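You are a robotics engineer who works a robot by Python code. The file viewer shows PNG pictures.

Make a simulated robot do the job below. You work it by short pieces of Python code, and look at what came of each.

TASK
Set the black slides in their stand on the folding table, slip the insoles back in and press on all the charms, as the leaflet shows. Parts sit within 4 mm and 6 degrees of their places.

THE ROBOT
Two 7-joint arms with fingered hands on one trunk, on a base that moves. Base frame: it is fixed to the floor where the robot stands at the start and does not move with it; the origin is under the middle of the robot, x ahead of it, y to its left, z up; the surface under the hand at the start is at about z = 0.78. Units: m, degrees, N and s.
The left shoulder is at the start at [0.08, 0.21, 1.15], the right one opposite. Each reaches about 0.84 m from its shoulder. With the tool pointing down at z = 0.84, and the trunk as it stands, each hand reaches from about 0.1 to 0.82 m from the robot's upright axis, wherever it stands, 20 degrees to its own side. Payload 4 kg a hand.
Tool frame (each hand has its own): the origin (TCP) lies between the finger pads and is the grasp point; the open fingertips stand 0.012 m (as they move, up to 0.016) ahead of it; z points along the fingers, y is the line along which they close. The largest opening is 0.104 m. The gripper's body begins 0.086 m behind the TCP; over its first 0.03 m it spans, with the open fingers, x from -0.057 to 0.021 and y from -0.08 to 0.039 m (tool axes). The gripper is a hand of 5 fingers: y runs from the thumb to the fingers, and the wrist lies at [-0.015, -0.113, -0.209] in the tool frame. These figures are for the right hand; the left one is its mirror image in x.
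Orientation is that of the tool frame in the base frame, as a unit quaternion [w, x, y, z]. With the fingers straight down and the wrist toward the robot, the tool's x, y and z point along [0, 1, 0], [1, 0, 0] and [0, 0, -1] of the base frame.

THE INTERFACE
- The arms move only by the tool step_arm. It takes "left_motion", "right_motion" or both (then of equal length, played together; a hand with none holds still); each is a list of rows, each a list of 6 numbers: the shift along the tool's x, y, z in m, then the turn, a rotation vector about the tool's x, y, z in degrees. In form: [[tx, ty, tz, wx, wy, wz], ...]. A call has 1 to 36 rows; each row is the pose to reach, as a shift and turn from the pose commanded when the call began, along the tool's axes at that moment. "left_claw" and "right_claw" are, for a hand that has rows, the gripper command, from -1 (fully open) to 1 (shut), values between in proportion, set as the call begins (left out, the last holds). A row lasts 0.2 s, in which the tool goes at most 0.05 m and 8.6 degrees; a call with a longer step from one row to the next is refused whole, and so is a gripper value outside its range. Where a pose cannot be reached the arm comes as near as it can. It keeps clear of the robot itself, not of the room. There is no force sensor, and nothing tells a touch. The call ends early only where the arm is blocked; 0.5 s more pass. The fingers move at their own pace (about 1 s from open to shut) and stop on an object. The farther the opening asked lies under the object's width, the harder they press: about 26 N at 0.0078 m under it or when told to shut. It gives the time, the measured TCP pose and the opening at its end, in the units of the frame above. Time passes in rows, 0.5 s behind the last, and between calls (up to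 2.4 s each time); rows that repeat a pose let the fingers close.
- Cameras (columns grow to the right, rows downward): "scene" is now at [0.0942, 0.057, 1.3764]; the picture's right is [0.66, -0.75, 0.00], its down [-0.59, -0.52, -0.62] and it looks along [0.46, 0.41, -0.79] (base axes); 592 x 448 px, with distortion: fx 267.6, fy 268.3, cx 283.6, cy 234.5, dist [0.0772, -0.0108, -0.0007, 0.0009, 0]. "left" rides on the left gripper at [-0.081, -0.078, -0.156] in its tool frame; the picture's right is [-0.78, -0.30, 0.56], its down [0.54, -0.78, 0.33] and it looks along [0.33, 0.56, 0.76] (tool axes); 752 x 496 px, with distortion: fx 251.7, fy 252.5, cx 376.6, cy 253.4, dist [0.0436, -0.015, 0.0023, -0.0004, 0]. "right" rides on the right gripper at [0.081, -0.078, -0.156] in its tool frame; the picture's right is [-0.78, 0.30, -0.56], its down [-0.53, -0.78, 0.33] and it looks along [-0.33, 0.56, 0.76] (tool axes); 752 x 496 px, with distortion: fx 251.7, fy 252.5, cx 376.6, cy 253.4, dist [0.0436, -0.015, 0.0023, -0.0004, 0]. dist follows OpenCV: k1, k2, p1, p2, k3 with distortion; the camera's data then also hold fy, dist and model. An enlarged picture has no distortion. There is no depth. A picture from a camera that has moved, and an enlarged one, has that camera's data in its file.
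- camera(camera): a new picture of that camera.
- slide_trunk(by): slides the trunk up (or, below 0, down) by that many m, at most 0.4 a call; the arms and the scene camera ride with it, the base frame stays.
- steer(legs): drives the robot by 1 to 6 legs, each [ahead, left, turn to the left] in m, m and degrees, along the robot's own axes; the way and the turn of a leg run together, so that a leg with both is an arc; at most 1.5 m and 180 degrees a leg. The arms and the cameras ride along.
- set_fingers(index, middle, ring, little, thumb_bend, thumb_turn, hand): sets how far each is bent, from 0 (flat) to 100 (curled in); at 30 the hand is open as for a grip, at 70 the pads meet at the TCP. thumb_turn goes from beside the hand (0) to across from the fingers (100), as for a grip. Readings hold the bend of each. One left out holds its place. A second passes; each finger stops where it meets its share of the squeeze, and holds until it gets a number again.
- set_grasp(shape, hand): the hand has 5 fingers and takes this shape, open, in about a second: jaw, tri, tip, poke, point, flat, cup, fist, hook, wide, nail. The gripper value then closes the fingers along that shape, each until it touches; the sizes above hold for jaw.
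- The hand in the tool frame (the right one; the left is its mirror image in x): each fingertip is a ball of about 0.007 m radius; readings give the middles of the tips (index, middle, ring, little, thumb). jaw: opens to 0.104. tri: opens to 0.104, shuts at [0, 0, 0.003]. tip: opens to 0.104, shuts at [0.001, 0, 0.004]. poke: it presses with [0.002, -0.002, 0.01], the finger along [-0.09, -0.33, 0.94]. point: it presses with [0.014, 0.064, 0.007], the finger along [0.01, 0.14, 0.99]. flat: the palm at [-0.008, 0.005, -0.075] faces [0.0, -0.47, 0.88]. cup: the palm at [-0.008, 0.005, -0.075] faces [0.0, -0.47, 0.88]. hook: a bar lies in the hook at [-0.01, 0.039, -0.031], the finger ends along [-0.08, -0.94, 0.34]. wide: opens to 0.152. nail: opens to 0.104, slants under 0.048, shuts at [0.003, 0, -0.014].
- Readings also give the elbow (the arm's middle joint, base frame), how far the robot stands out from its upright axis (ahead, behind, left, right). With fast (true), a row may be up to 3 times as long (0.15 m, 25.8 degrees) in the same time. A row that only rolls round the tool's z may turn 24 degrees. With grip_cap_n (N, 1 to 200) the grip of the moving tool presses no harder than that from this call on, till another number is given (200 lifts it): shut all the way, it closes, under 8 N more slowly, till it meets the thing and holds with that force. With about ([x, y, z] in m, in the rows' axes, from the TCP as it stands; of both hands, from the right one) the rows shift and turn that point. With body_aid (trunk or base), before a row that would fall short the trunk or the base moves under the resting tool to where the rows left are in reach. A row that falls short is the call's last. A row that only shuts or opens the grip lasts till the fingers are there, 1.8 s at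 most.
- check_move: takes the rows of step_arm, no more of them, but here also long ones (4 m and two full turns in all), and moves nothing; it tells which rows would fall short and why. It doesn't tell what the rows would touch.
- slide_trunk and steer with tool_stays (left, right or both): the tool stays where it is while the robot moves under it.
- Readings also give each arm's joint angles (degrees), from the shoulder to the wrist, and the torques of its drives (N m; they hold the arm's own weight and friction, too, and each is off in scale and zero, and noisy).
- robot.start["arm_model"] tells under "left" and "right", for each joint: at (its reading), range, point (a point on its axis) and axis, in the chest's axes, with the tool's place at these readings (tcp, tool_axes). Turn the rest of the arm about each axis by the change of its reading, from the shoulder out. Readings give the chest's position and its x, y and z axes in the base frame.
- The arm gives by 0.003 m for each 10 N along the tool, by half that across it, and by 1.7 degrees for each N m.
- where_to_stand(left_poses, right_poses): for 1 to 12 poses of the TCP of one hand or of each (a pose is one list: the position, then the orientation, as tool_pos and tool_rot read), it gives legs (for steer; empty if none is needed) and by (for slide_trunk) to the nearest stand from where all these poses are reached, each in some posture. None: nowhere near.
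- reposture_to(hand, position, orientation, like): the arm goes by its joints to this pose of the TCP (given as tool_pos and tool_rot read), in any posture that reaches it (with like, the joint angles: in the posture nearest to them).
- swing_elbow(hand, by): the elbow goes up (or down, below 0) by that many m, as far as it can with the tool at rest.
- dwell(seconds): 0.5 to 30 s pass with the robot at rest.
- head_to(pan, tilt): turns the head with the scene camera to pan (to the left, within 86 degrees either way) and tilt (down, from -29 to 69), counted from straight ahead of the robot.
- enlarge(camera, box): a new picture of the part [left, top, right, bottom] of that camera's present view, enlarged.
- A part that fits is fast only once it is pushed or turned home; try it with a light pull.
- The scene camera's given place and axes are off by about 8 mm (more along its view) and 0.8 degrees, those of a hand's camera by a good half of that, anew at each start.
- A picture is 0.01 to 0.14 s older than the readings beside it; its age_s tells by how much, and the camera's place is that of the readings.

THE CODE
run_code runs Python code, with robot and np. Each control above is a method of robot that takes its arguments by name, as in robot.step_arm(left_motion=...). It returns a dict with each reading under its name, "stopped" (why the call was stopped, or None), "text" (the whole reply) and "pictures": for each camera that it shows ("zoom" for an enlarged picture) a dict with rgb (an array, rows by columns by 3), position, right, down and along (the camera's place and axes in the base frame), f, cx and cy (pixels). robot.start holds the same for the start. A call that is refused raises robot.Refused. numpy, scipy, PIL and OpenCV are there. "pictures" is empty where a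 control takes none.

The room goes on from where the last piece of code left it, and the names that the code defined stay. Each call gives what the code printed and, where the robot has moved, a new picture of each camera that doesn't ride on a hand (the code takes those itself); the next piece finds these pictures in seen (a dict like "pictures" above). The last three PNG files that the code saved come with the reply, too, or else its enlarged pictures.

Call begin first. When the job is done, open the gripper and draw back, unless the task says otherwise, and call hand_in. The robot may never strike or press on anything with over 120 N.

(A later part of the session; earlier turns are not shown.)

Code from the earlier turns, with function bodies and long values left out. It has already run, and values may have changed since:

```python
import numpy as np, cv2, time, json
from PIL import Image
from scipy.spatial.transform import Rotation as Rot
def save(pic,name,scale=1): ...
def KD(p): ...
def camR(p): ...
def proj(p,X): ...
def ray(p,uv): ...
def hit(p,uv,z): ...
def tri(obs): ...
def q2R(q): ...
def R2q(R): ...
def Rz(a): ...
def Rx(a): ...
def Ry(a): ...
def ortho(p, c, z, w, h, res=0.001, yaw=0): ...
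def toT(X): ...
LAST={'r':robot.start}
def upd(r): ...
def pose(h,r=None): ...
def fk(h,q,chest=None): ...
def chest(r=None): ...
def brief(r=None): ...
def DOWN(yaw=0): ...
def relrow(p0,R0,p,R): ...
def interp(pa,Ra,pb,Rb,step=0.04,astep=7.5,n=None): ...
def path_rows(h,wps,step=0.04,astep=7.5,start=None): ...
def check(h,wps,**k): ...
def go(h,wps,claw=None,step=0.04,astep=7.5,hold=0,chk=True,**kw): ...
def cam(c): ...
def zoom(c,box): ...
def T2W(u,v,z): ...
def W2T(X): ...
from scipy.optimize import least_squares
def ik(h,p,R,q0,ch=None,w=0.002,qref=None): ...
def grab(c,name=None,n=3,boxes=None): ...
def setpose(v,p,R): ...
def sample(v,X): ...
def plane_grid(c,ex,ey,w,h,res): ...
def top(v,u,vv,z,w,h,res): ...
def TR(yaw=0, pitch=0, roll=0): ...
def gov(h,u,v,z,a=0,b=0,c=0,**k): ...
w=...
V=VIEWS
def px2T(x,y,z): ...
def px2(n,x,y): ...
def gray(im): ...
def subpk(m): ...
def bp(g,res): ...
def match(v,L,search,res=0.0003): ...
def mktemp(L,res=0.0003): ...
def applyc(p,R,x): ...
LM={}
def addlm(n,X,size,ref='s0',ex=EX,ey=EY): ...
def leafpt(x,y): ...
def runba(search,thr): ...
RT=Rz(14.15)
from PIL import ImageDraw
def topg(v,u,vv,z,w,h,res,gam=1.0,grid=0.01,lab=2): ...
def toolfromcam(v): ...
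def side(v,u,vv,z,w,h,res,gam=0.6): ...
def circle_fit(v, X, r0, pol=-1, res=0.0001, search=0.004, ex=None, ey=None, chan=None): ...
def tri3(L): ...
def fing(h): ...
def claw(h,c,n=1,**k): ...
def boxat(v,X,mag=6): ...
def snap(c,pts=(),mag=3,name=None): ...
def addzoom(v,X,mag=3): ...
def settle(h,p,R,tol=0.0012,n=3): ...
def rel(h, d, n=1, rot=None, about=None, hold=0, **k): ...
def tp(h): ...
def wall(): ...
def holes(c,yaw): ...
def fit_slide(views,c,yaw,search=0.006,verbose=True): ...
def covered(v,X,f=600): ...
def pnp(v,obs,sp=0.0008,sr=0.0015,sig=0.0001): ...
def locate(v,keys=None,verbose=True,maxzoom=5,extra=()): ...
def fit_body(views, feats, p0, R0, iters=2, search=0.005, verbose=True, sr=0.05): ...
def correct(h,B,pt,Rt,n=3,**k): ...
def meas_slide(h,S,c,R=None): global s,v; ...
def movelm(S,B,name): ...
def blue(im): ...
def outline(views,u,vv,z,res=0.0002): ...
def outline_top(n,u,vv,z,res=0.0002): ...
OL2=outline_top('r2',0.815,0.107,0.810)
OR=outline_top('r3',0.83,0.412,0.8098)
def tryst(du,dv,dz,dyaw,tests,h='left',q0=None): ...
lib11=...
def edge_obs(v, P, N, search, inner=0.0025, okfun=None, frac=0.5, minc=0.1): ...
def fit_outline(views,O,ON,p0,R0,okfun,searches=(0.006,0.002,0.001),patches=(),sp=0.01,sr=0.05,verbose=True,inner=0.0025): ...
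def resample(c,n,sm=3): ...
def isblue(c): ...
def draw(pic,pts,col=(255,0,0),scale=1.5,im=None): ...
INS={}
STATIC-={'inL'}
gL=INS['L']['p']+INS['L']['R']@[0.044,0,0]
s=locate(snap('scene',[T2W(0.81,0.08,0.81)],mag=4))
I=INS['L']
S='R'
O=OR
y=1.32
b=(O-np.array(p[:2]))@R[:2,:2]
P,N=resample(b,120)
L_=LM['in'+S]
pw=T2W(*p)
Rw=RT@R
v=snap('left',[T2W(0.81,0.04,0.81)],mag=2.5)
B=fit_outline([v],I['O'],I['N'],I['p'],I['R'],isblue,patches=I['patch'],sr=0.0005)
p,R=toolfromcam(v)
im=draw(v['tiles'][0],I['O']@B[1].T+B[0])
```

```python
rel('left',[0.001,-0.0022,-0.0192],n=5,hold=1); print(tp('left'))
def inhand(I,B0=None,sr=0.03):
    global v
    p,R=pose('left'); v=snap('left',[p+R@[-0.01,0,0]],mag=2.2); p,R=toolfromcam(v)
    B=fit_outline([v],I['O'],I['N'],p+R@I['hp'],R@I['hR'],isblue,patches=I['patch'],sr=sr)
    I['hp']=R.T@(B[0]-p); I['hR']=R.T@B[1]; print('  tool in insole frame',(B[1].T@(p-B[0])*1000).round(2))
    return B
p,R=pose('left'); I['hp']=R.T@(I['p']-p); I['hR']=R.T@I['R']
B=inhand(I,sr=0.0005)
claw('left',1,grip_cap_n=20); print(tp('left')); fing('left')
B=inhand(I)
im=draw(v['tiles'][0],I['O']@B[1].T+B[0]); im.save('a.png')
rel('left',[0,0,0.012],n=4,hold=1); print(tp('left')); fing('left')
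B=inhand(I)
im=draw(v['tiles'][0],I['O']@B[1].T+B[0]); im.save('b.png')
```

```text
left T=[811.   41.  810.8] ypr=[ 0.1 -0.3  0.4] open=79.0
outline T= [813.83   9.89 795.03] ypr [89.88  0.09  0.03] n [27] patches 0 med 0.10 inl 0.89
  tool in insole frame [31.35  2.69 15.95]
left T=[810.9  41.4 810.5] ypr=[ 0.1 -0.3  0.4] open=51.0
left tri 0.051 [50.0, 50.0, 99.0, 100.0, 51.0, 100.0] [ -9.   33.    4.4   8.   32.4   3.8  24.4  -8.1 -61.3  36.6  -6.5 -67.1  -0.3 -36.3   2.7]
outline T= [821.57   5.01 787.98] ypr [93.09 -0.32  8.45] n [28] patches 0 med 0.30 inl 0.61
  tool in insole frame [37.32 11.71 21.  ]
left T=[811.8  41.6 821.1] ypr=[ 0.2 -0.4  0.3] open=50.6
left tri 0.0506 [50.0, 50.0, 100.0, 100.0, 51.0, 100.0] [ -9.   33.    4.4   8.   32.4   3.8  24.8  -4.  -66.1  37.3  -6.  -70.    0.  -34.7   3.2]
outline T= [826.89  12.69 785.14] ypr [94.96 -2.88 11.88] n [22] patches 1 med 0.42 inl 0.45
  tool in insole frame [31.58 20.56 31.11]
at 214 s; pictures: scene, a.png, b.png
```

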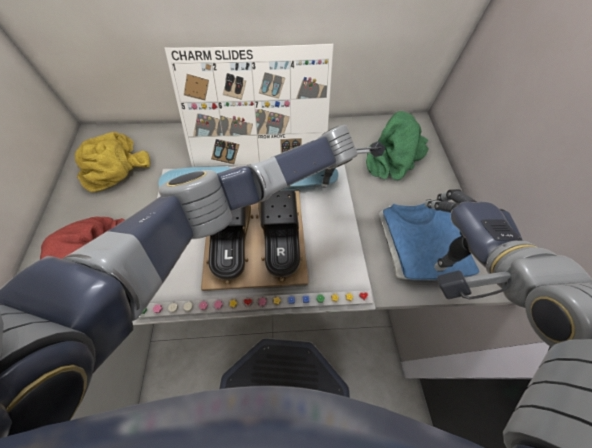

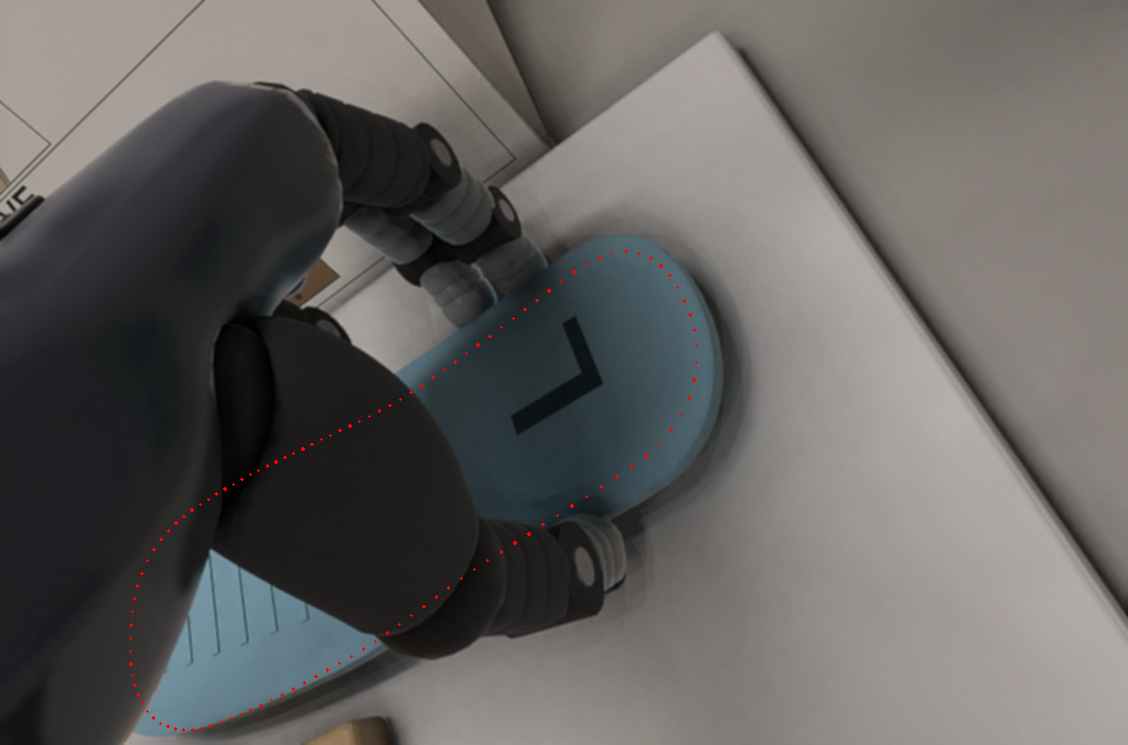

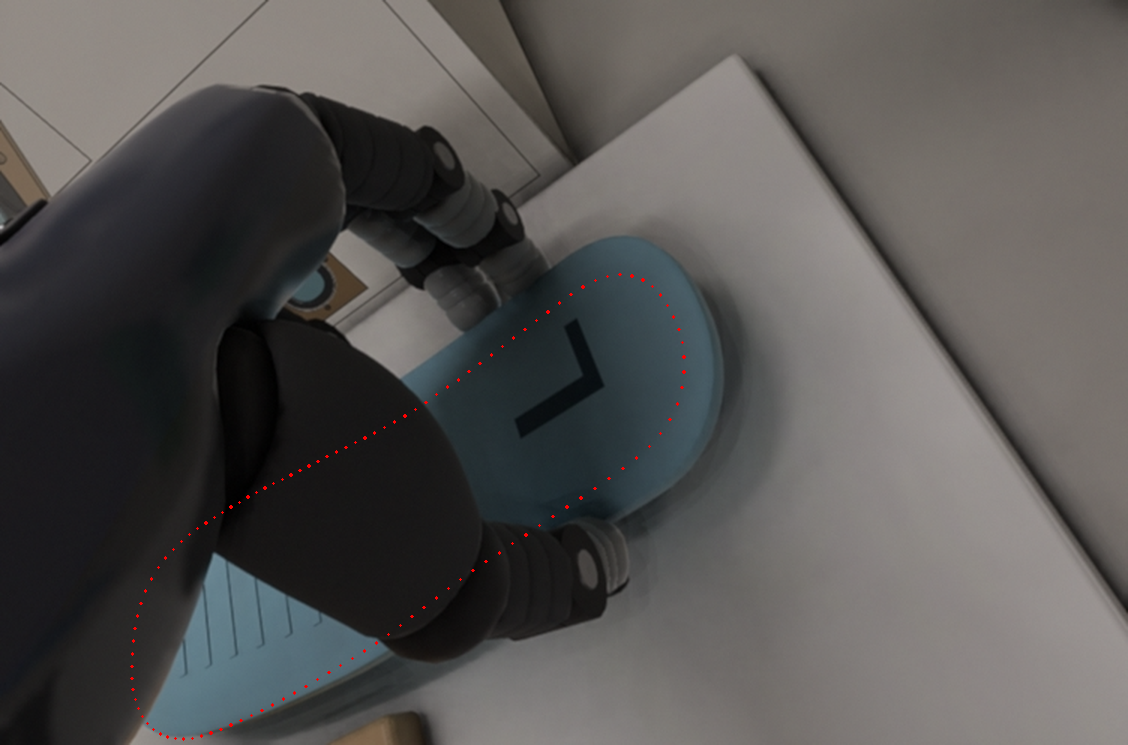

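```python
lib12 = r'''
def sil_obs(v,P,N,search,chan,hi,lo):
    st=0.0001; t=np.arange(-search-0.0012,search+0.0012,st); Tn=np.roll(P,-1,0)-np.roll(P,1,0); Tn/=np.linalg.norm(Tn,axis=1)[:,None]
    im=np.mean([sample(v,P[:,None]+N[:,None]*t[None,:,None]+k*0.0003*Tn[:,None]).astype(np.float32) for k in (-1,0,1)],0)
    im=cv2.GaussianBlur(im,(9,1),2); c=chan(im); k=8; D=c[:,:-2*k]-c[:,2*k:]; G=-np.gradient(c,axis=1); out=np.full(len(P),np.nan)
    for i in range(len(P)):
        d=D[i]*(c[i,:-2*k]>hi)*(c[i,2*k:]<lo); j=np.argmax(d)
        if d[j]<=0: continue
        seg=c[i,j:j+2*k+1]; mid=(seg[0]+seg[-1])/2; m=np.nonzero(seg<mid)[0][0]
        out[i]=t[j+m-1]+st*(seg[m-1]-mid)/(seg[m-1]-seg[m])
    return out
def bluec(im): return (im[...,2]-im[...,0])/(im.mean(-1)+8)
def fit_sil(views,O,ON,thick,p0,R0,chan=bluec,hi=0.25,lo=0.2,searches=(0.006,0.002,0.001),patches=(),sp=0.01,sr=0.05,verbose=True):
    p,R=np.array(p0),np.array(R0)
    for search in searches:
        rows=[]; prs=[]
        for v in views:
            P=O@R.T+p; N=ON@R.T; facing=((v['position']-P)*N).sum(1)>0; Oz=O-np.outer(facing,[0,0,thick]); P2=Oz@R.T+p
            off=np.where(facing,sil_obs(v,P-R[:,2]*thick,N,search,chan,hi,lo),sil_obs(v,P,N,search,chan,hi,lo)); ok=np.isfinite(off)
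            Y=P2[ok]+N[ok]*off[ok,None]; Tn=np.cross(R[:,2],N[ok]); n=np.cross(Y-v['position'],Tn); n/=np.linalg.norm(n,axis=1)[:,None]
            rows.append((Oz[ok],n,(n*Y).sum(1),np.where(facing[ok],0.0005,0.0002)))
            for f in patches:
                L=dict(f[2]); L['X']=p+R@f[1]; L['ex']=R@f[3]; L['ey']=R@f[4]; m=match(v,L,max(search,0.002))
                if m is not None and m[1]>0.65: d=m[2]-v['position']; prs.append((f[1],v['position'],d/np.linalg.norm(d)))
        A=np.vstack([r[0] for r in rows]); Nn=np.vstack([r[1] for r in rows]); b=np.concatenate([r[2] for r in rows]); sg=np.concatenate([r[3] for r in rows])
        def g(x):
            pp,RR=applyc(p0,R0,x); r=(((A@RR.T+pp)*Nn).sum(1)-b)/sg
            e=[np.cross(pp+RR@a-o,d)/0.00007 for a,o,d in prs]
            return np.r_[r,np.ravel(e),x[:3]/sp,x[3:]/sr]
        x0=np.r_[R0.T@(p-p0),Rot.from_matrix(R0.T@R).as_rotvec()]
        s=least_squares(g,x0,x_scale=1e-3,loss='soft_l1',f_scale=max(1,search/0.001)); s=least_squares(g,s.x,x_scale=1e-3,loss='cauchy',f_scale=1.5); p,R=applyc(p0,R0,s.x)
    e=np.abs(s.fun[:len(b)])*sg*1000
    if verbose: print('outline T=',(W2T(p)*1000).round(2),'ypr',Rot.from_matrix(RT.T@R).as_euler('ZYX',degrees=True).round(2),'n',[len(r[0]) for r in rows],'patches',len(prs),'med %.2f inl %.2f'%(np.median(e),(e<0.4).mean()))
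    return p,R
'''
open('lib12.py','w').write(lib12); exec(lib12)
print('check on the survey views'); 
for n in ('l2','r2','s0'): fit_sil([V[n]],I['O'],I['N'],0.005,I['p'],I['R'],patches=I['patch'])
s=locate(snap('scene',[T2W(0.81,0.1,0.82)],mag=5)); addzoom(v,T2W(0.81,0.17,0.82),3)
B=fit_sil([v],I['O'],I['N'],0.005,I['p']+T2W(0.001,0,0.011),I['R'],patches=I['patch'])
B=fit_sil([v,s],I['O'],I['N'],0.005,B[0],B[1],patches=I['patch'])
draw(v['tiles'][0],I['O']@B[1].T+B[0]).save('a.png'); draw(s['tiles'][0],I['O']@B[1].T+B[0]).save('b.png')
```

```text
check on the survey views
outline T= [809.53  -1.   810.35] ypr [89.89 -0.23  2.72] n [119] patches 1 med 0.14 inl 0.94
outline T= [808.88  -0.89 810.91] ypr [89.52  0.14  2.75] n [119] patches 1 med 0.09 inl 0.97
outline T= [807.02  -0.82 812.48] ypr [89.55  0.19  2.34] n [117] patches 1 med 0.09 inl 0.91
locate scene 20 ['slR2', 'slL2'] dp [-0.62 -0.05  0.35] dr [0.03 0.01 0.02] emax 0.36
outline T= [806.86  -3.43 827.27] ypr [88.97  3.92  4.75] n [56] patches 1 med 0.12 inl 0.84
outline T= [810.09  -2.47 820.54] ypr [89.98  2.05  1.92] n [57, 26] patches 1 med 0.17 inl 0.73
at 214 s; pictures: a.png, b.png
```

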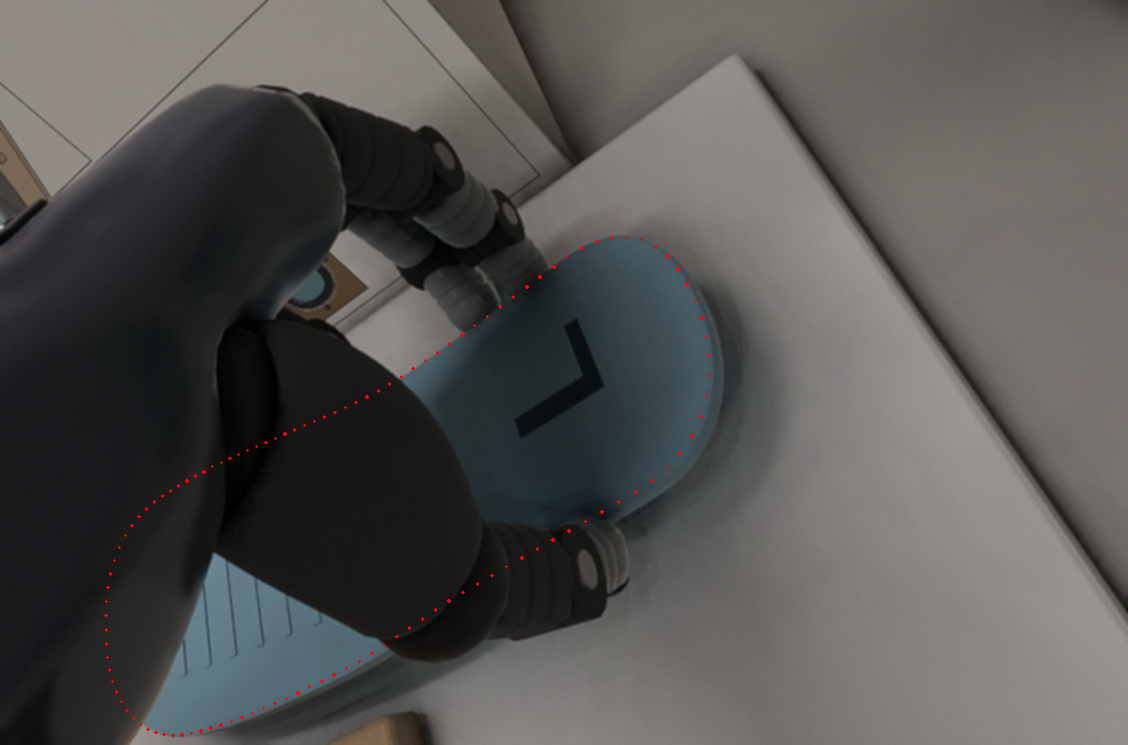

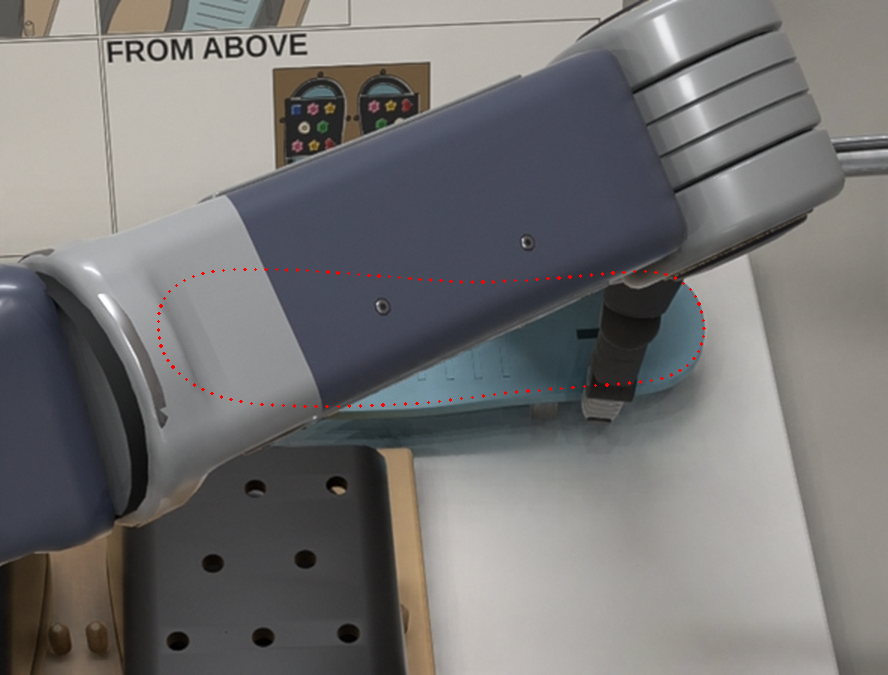

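```python
for th in (0.005,0.006,0.007):
    fit_sil([V[n] for n in ('l2','r2','s0','l1','r1','l8')],I['O'],I['N'],th,I['p'],I['R'],patches=I['patch'])
    fit_sil([V['l2']],I['O'],I['N'],th,I['p'],I['R'],patches=I['patch'])
p,R=pose('left'); I['hp']=R.T@(B[0]-p); I['hR']=R.T@B[1]
rel('left',[0,0,0.095],n=8,hold=1); print(tp('left')); fing('left')
v=snap('left',[pose('left')[0]+T2W(0,0.02,0)],mag=2.2); save(v['tiles'][0],'a.png',1.5)
```

```text
outline T= [809.39  -1.24 810.16] ypr [89.65  0.01  2.57] n [118, 120, 113, 89, 87, 113] patches 6 med 0.15 inl 0.87
outline T= [809.53  -1.   810.35] ypr [89.89 -0.23  2.72] n [119] patches 1 med 0.14 inl 0.94
outline T= [809.85  -1.36 810.14] ypr [89.77 -0.2   3.49] n [118, 119, 112, 88, 87, 112] patches 4 med 0.16 inl 0.88
outline T= [810.14  -1.37 809.98] ypr [89.73 -0.16  3.5 ] n [119] patches 0 med 0.13 inl 0.92
outline T= [810.41  -1.49 810.01] ypr [89.89 -0.41  4.41] n [117, 120, 112, 90, 88, 112] patches 0 med 0.16 inl 0.85
outline T= [810.7   -1.66 809.74] ypr [89.79 -0.33  4.39] n [119] patches 0 med 0.12 inl 0.88
left T=[810.2  38.6 916.7] ypr=[ 0.2 -0.4  0.3] open=50.6
left tri 0.0506 [50.0, 50.0, 100.0, 100.0, 51.0, 100.0] [ -9.   33.    4.4   8.   32.4   3.8  24.8  -4.  -66.1  37.3  -6.  -70.    0.  -34.7   3.2]
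at 216 s; pictures: scene, a.png
```

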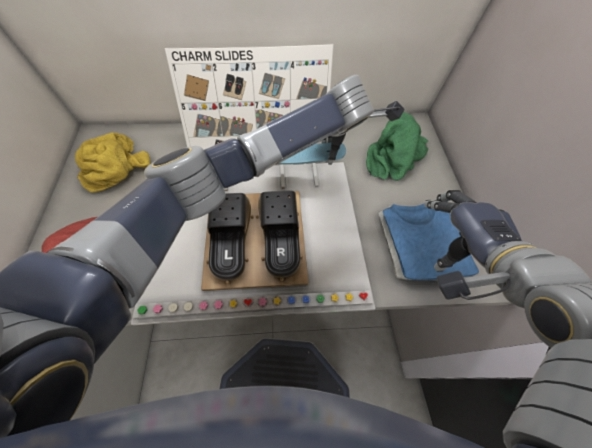

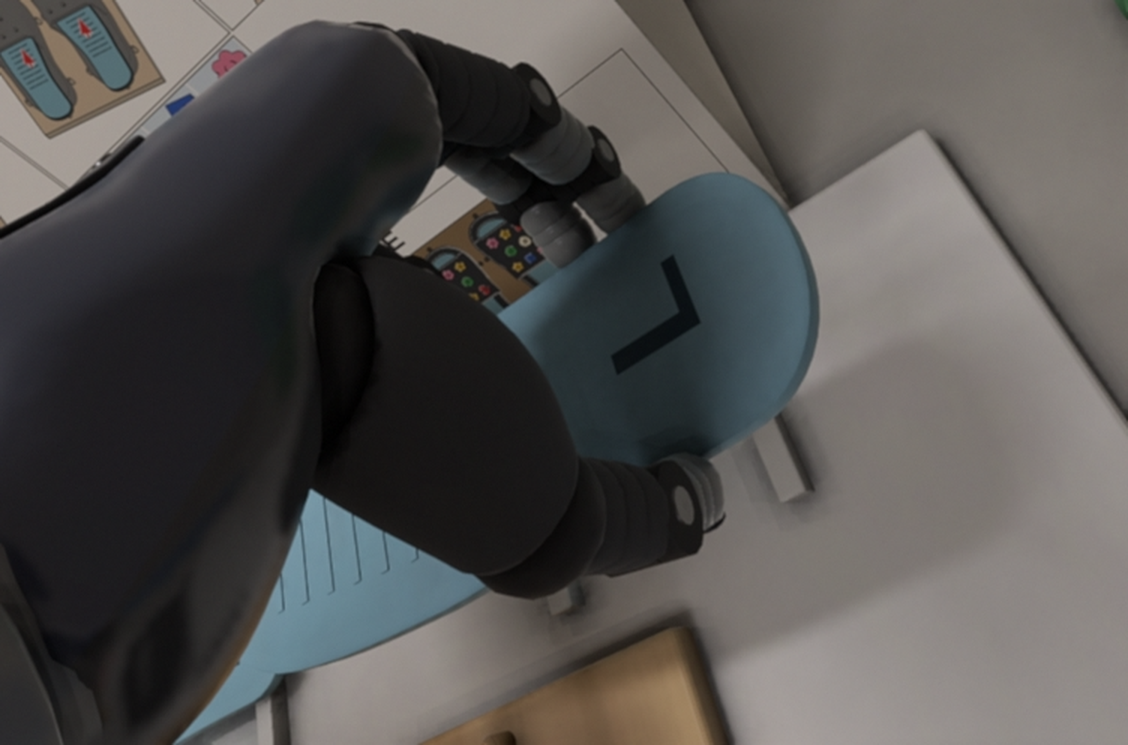

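```python
TH=0.0025
fit_sil([V[n] for n in ('l2','r2','s0','l1','r1','l8')],I['O'],I['N'],TH,I['p'],I['R'],patches=I['patch'])
def inhand(I,scene=False,sr=0.03,loc=False):
    global v,s
    p,R=pose('left'); c=p+R@I['hp']; Rb=R@I['hR']
    v=snap('left',[c+Rb@[0.04,0,0],c+Rb@[0.16,0,0]],mag=2.5); vs=[v]
    if loc: locate(v)
    if scene: s=locate(snap('scene',[c+Rb@[0.06,0,0],c+Rb@[0.16,0,0]],mag=5),verbose=False); vs.append(s)
    p,R=toolfromcam(v)
    B=fit_sil(vs,I['O'],I['N'],TH,p+R@I['hp'],R@I['hR'],patches=I['patch'],sr=sr)
    I['hp']=R.T@(B[0]-p); I['hR']=R.T@B[1]; print('  tool in insole frame',(B[1].T@(p-B[0])*1000).round(2),'toe',(W2T(B[0]+B[1]@[0.215,0,0])*1000).round(1))
    return B
B=inhand(I)
wps=[(T2W(0.62,0.15,0.93),TR(-15),0.025),(T2W(0.50,0.29,0.93),TR(-85),0.025)]
print(check('left',wps+[(T2W(0.44,0.318,0.90),TR(-90)),(T2W(0.44,0.318,0.845),TR(-90))]))
```

```text
outline T= [808.41  -0.89 810.25] ypr [89.4   0.48  0.45] n [119, 120, 107, 88, 87, 112] patches 6 med 0.16 inl 0.88
outline T= [801.82  -7.85 927.63] ypr [87.88  3.78  3.42] n [47] patches 1 med 0.17 inl 0.85
  tool in insole frame [47.51 -7.25 -7.91] toe [809.8 206.5 913.5]
every row is in reach
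left fingertips at the last pose, as now bent (base frame): [[0.349, 0.386, 0.841], [0.365, 0.391, 0.841], [0.373, 0.43, 0.911], [0.384, 0.435, 0.915], [0.341, 0.455, 0.842]]
at 216 s; pictures: scene, 623_zoom.png, 624_zoom.png
```

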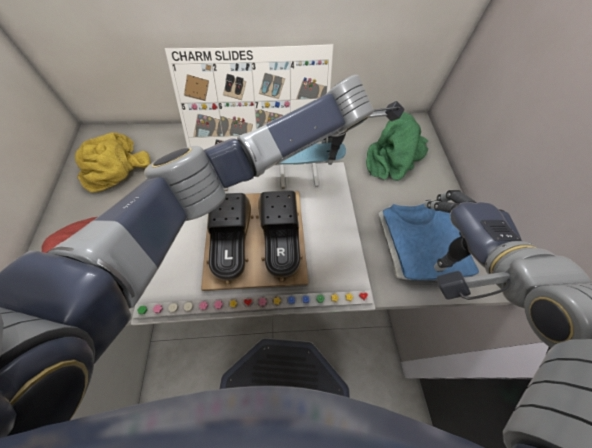

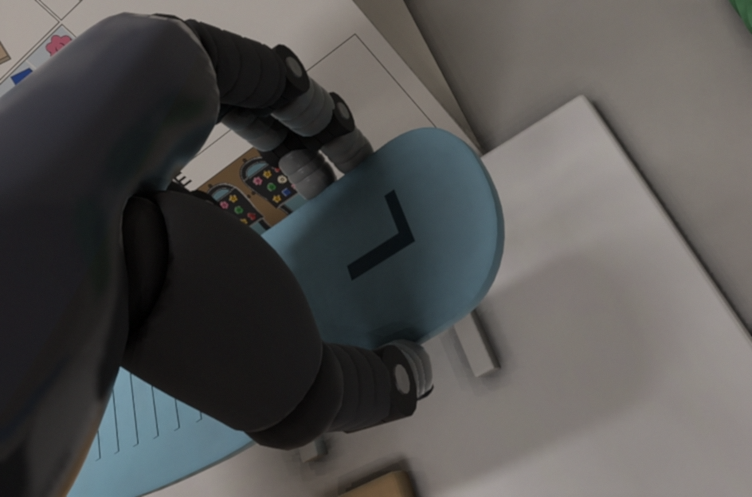

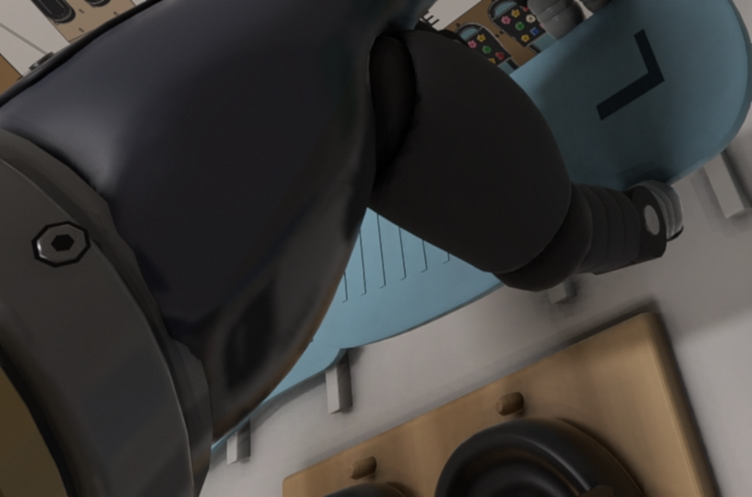

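```python
I['hp']=TR(0).T@T2W(0,-0.044,0.001); I['hR']=TR(0).T@RT@Rz(90)@Ry(2)
go('left',wps,hold=1); print(tp('left'),wall()); fing('left')
go('left',[(T2W(0.435,0.318,0.90),TR(-90),0.02)],hold=1); print(tp('left'),wall()); brief()
B=inhand(I,scene=True,loc=True)
draw(v['tiles'][0],I['O']@B[1].T+B[0]).save('a.png'); draw(s['tiles'][1],I['O']@B[1].T+B[0]).save('b.png')
```

```text
!! left stopped None err mm [-0.6  5.2  1.6]
left T=[500.6 295.2 931.6] ypr=[-85.3   0.2   0.2] open=50.6 (0.063, 0.139)
left tri 0.0506 [50.0, 50.0, 100.0, 100.0, 52.0, 100.0] [ -9.   33.    4.4   8.   32.4   3.8  24.8  -4.  -66.1  37.3  -6.  -70.    0.  -34.7   3.2]
!! left stopped None err mm [ 1.9 -2.1 -1.9]
left T=[436.4 315.5 898.1] ypr=[-90.   -0.1  -0.1] open=50.4 (0.061, 0.138)
t=222.5 stopped=None base=[0.1347, 0.2393, 6.5] chestz=1.219 out=[0.43, 0.27, 0.566, 0.425]
 left p=[0.346, 0.4126, 0.8981] q=[-0.001, 0.992, 0.123, -0.001] open=0.0504 J=[96.5, 69.1, -120.1, 134.9, 79.6, -57.1, -45.3] el=[0.1109, 0.7249, 1.1203]
 right p=[0.5219, 0.0212, 0.9901] q=[0.109, 0.626, 0.76, 0.134] open=0.1038 J=[-48.5, -42.4, 67.3, 143.8, 37.7, -59.6, 6.9] el=[0.1048, -0.1232, 1.0031]
locate: too few []
outline T= [392.2  318.95 898.24] ypr [-0.65  2.42 -0.23] n [58, 88] patches 1 med 0.29 inl 0.62
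  tool in insole frame [44.54 -1.65  1.69] toe [607.  316.5 889.2]
at 223 s; pictures: scene, a.png, b.png
```

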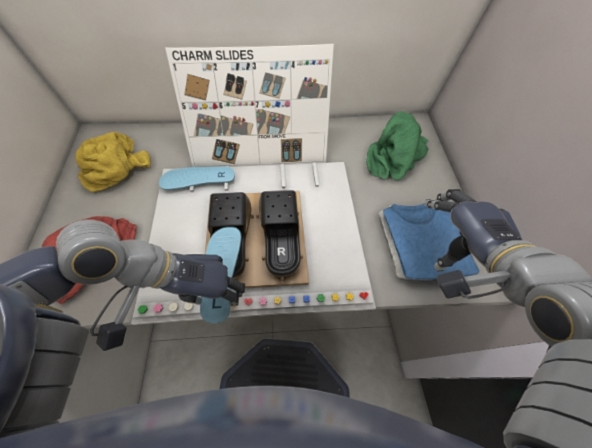

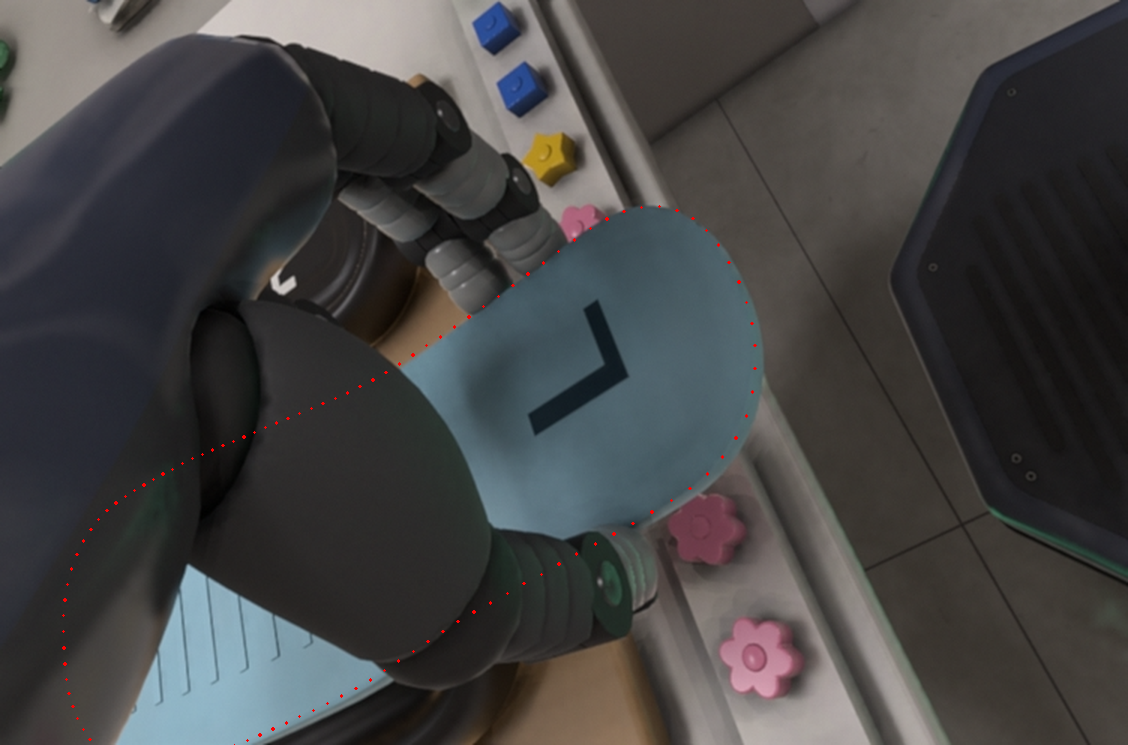

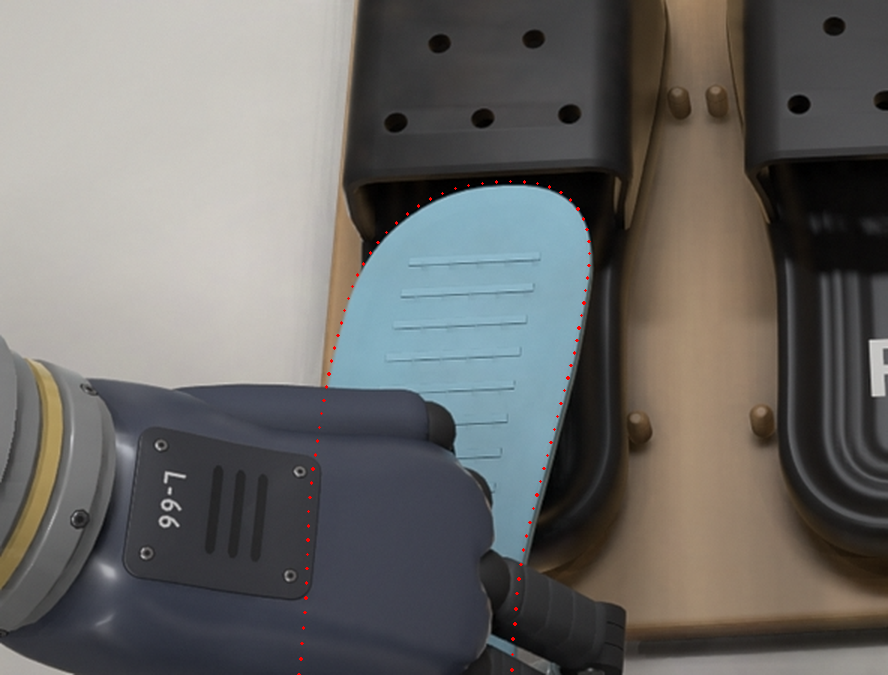

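```python
P=T2W(0.56,-0.04,0.96); Rr=TR(45,20)
for q0 in ([40,30,-40,110,40,-80,0],[60,45,-70,120,60,-70,10],LAST['r']['right_joint angles']):
    qq,e=ik('right',P,Rr,q0,w=0.02); print(qq.round(0),round(e,2),W2T(fk('right',qq,chest())[2][[3,5]]).round(3).ravel())
print(check('right',[(P,Rr)]))
rv=snap('right'); save(rv,'a.png',1.5)
```

```text
[ 58.  11. -31. 118.  62. -99. -51.] 0.02 [ 0.247 -0.065  0.921  0.445 -0.177  1.118]
[ 95.  34. -82. 118.  78. -75. -42.] 0.02 [ 0.185 -0.179  0.967  0.445 -0.177  1.118]
[-84. -44.  91. 118.  83. -65. -41.] 0.02 [ 0.171 -0.221  1.002  0.445 -0.177  1.118]
every row is in reach
right fingertips at the last pose, as now bent (base frame): [[0.575, 0.15, 0.978], [0.59, 0.141, 0.977], [0.562, 0.062, 1.009], [0.57, 0.054, 1.016], [0.525, 0.049, 0.938]]
at 223 s; pictures: scene, a.png
```

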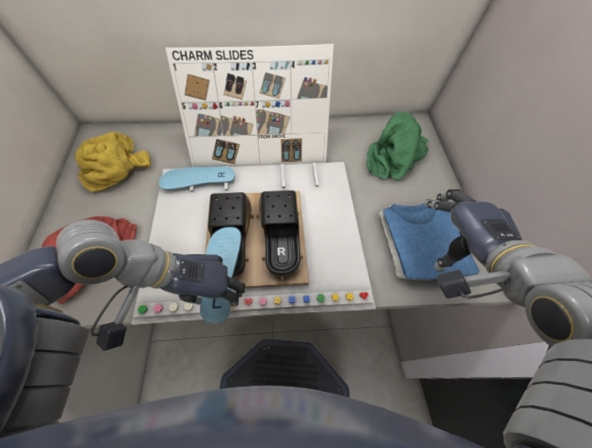

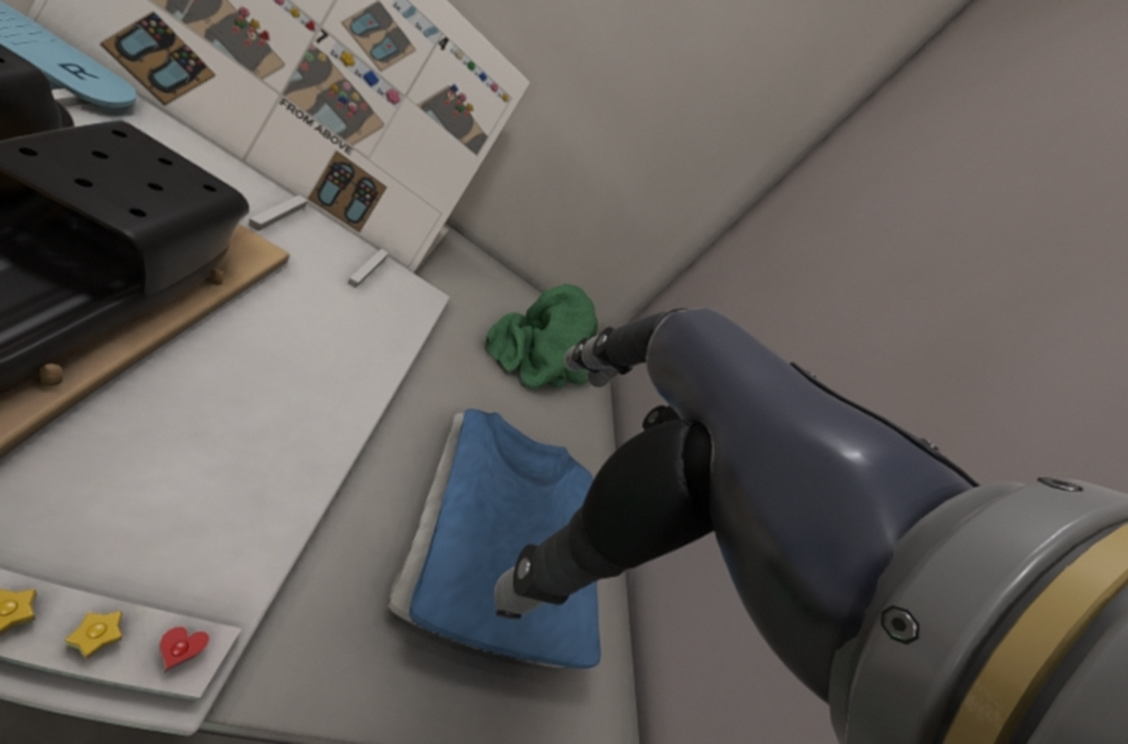

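```python
go('right',[(P,Rr,0.025)],hold=1); brief(); print(wall())
def inhand(I,sr=0.03):
    global v,s,w
    p,R=pose('left'); c=p+R@I['hp']; Rb=R@I['hR']; pts=[c+Rb@[0.05,0,0],c+Rb@[0.16,0,0]]
    v=snap('left',pts[:1],mag=2.5); s=locate(snap('scene',pts,mag=5),verbose=False); w=locate(snap('right',pts,mag=4),verbose=False)
    p,R=toolfromcam(v)
    B=fit_sil([s,w],I['O'],I['N'],TH,p+R@I['hp'],R@I['hR'],patches=I['patch'],sr=sr)
    I['hp']=R.T@(B[0]-p); I['hR']=R.T@B[1]; print('  tool in insole frame',(B[1].T@(p-B[0])*1000).round(2),'toe',(W2T(B[0]+B[1]@[0.215,0,0])*1000).round(1))
    return B
STATIC-={'slL2'}
B=inhand(I)
draw(w['tiles'][1],I['O']@B[1].T+B[0]).save('a.png'); draw(s['tiles'][1],I['O']@B[1].T+B[0]).save('b.png')
```

```text
t=225.2 stopped=None base=[0.1347, 0.2393, 6.5] chestz=1.218 out=[0.453, 0.27, 0.566, 0.512]
 left p=[0.3464, 0.4124, 0.8981] q=[-0.001, 0.992, 0.123, -0.002] open=0.0505 J=[96.4, 69.1, -120.1, 134.9, 79.6, -57.1, -45.2] el=[0.1087, 0.7298, 1.1174]
 right p=[0.552, 0.0961, 0.961] q=[0.045, 0.263, 0.949, 0.169] open=0.1038 J=[-83.0, -50.7, 86.8, 118.1, 87.9, -58.7, -40.8] el=[0.2148, -0.1947, 1.0289]
(0.061, 0.051)
outline T= [394.65 318.51 899.99] ypr [-0.52  3.68 -1.18] n [77, 51] patches 1 med 0.22 inl 0.62
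  tool in insole frame [42.5  -1.63  0.74] toe [609.2 316.6 886.2]
at 225 s; pictures: scene, a.png, b.png
```

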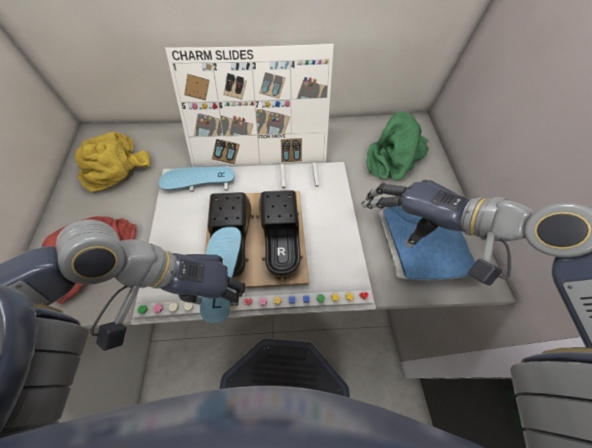

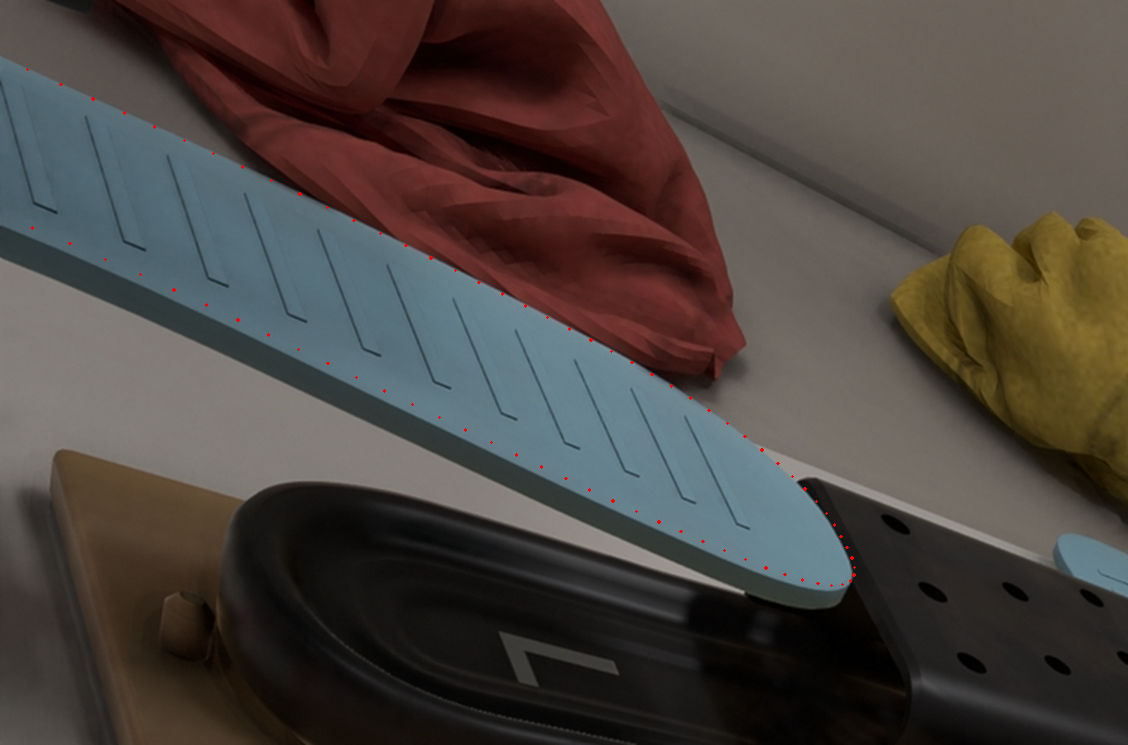

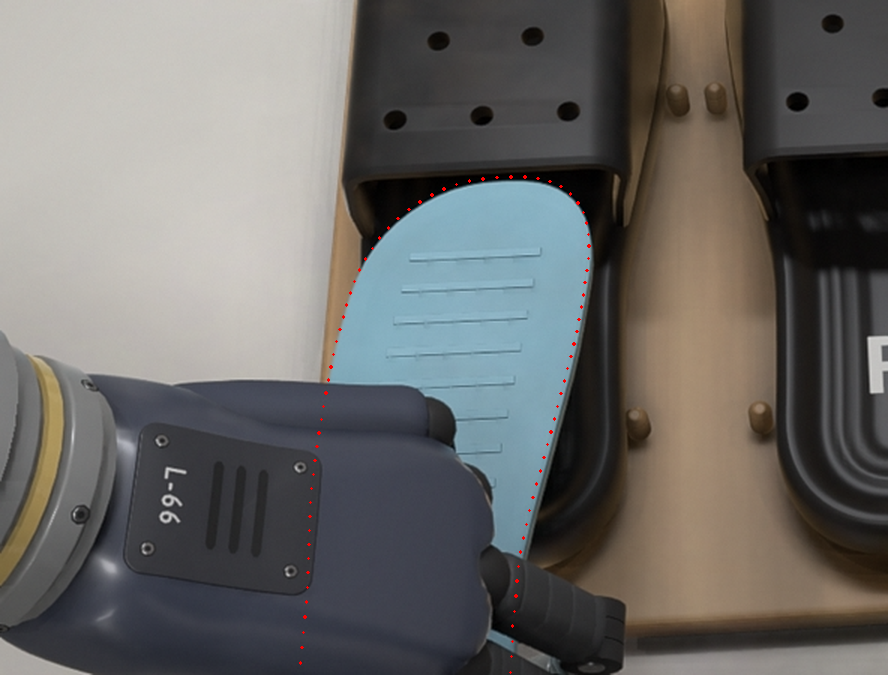

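```python
p,R=pose('left')
rel('left',[-0.003,0.002,-0.012],n=3,rot=[0.7,-3.5,0.5],hold=1); print(tp('left'))
rel('left',[0,0,-0.038],n=5,hold=1); print(tp('left'),wall())
B=inhand(I)
draw(w['tiles'][1],I['O']@B[1].T+B[0]).save('a.png'); draw(s['tiles'][1],I['O']@B[1].T+B[0]).save('b.png')
```

```text
left T=[432.9 319.  886.2] ypr=[-89.3  -0.9   3.2] open=50.5
left T=[432.6 320.6 847.6] ypr=[-89.4  -0.9   3.2] open=50.5 (0.056, 0.052)
outline T= [390.68 322.57 846.62] ypr [ 0.1   0.49 -0.68] n [80, 86] patches 1 med 0.14 inl 0.66
  tool in insole frame [41.91 -1.13  1.73] toe [605.7 322.9 844.8]
at 228 s; pictures: scene, a.png, b.png
```

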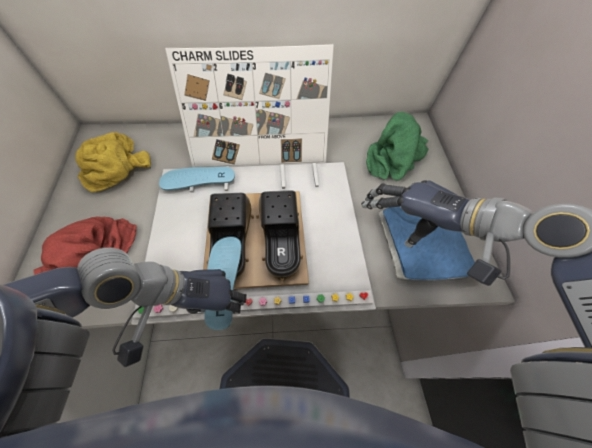

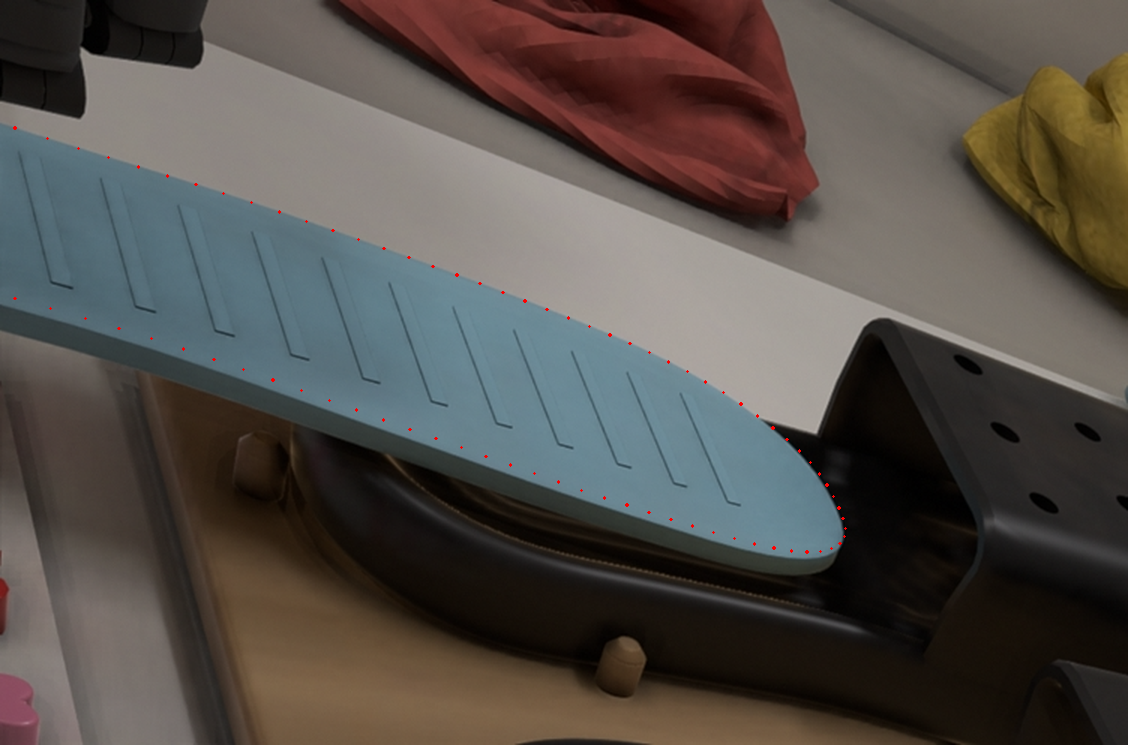

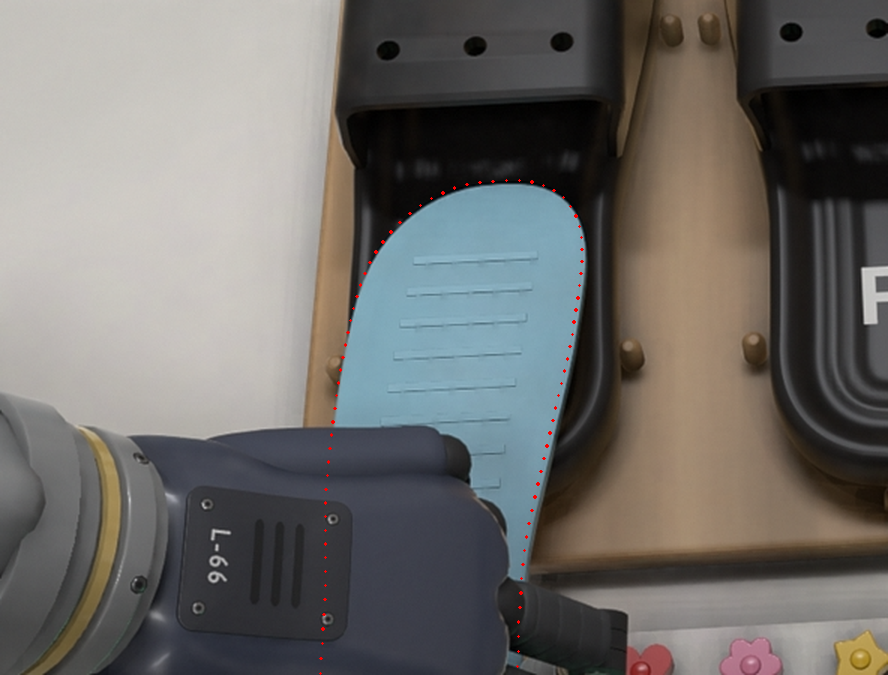

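```python
p,R=pose('left')
go('left',[(p+T2W(0.050,-0.0015,0.001),R,0.008),(p+T2W(0.070,-0.004,0.001),R,0.007)],hold=1); print(tp('left'),wall())
B=inhand(I)
draw(w['tiles'][1],I['O']@B[1].T+B[0]).save('a.png'); draw(s['tiles'][1],I['O']@B[1].T+B[0]).save('b.png')
```

```text
left T=[503.5 315.3 850.1] ypr=[-89.3  -0.9   3.2] open=50.5 (0.059, 0.052)
outline T= [458.09 316.85 847.71] ypr [-0.34 -0.22 -1.02] n [59, 64] patches 2 med 0.24 inl 0.62
  tool in insole frame [44.94 -1.12  1.97] toe [673.1 315.6 848.5]
at 231 s; pictures: scene, a.png, b.png
```

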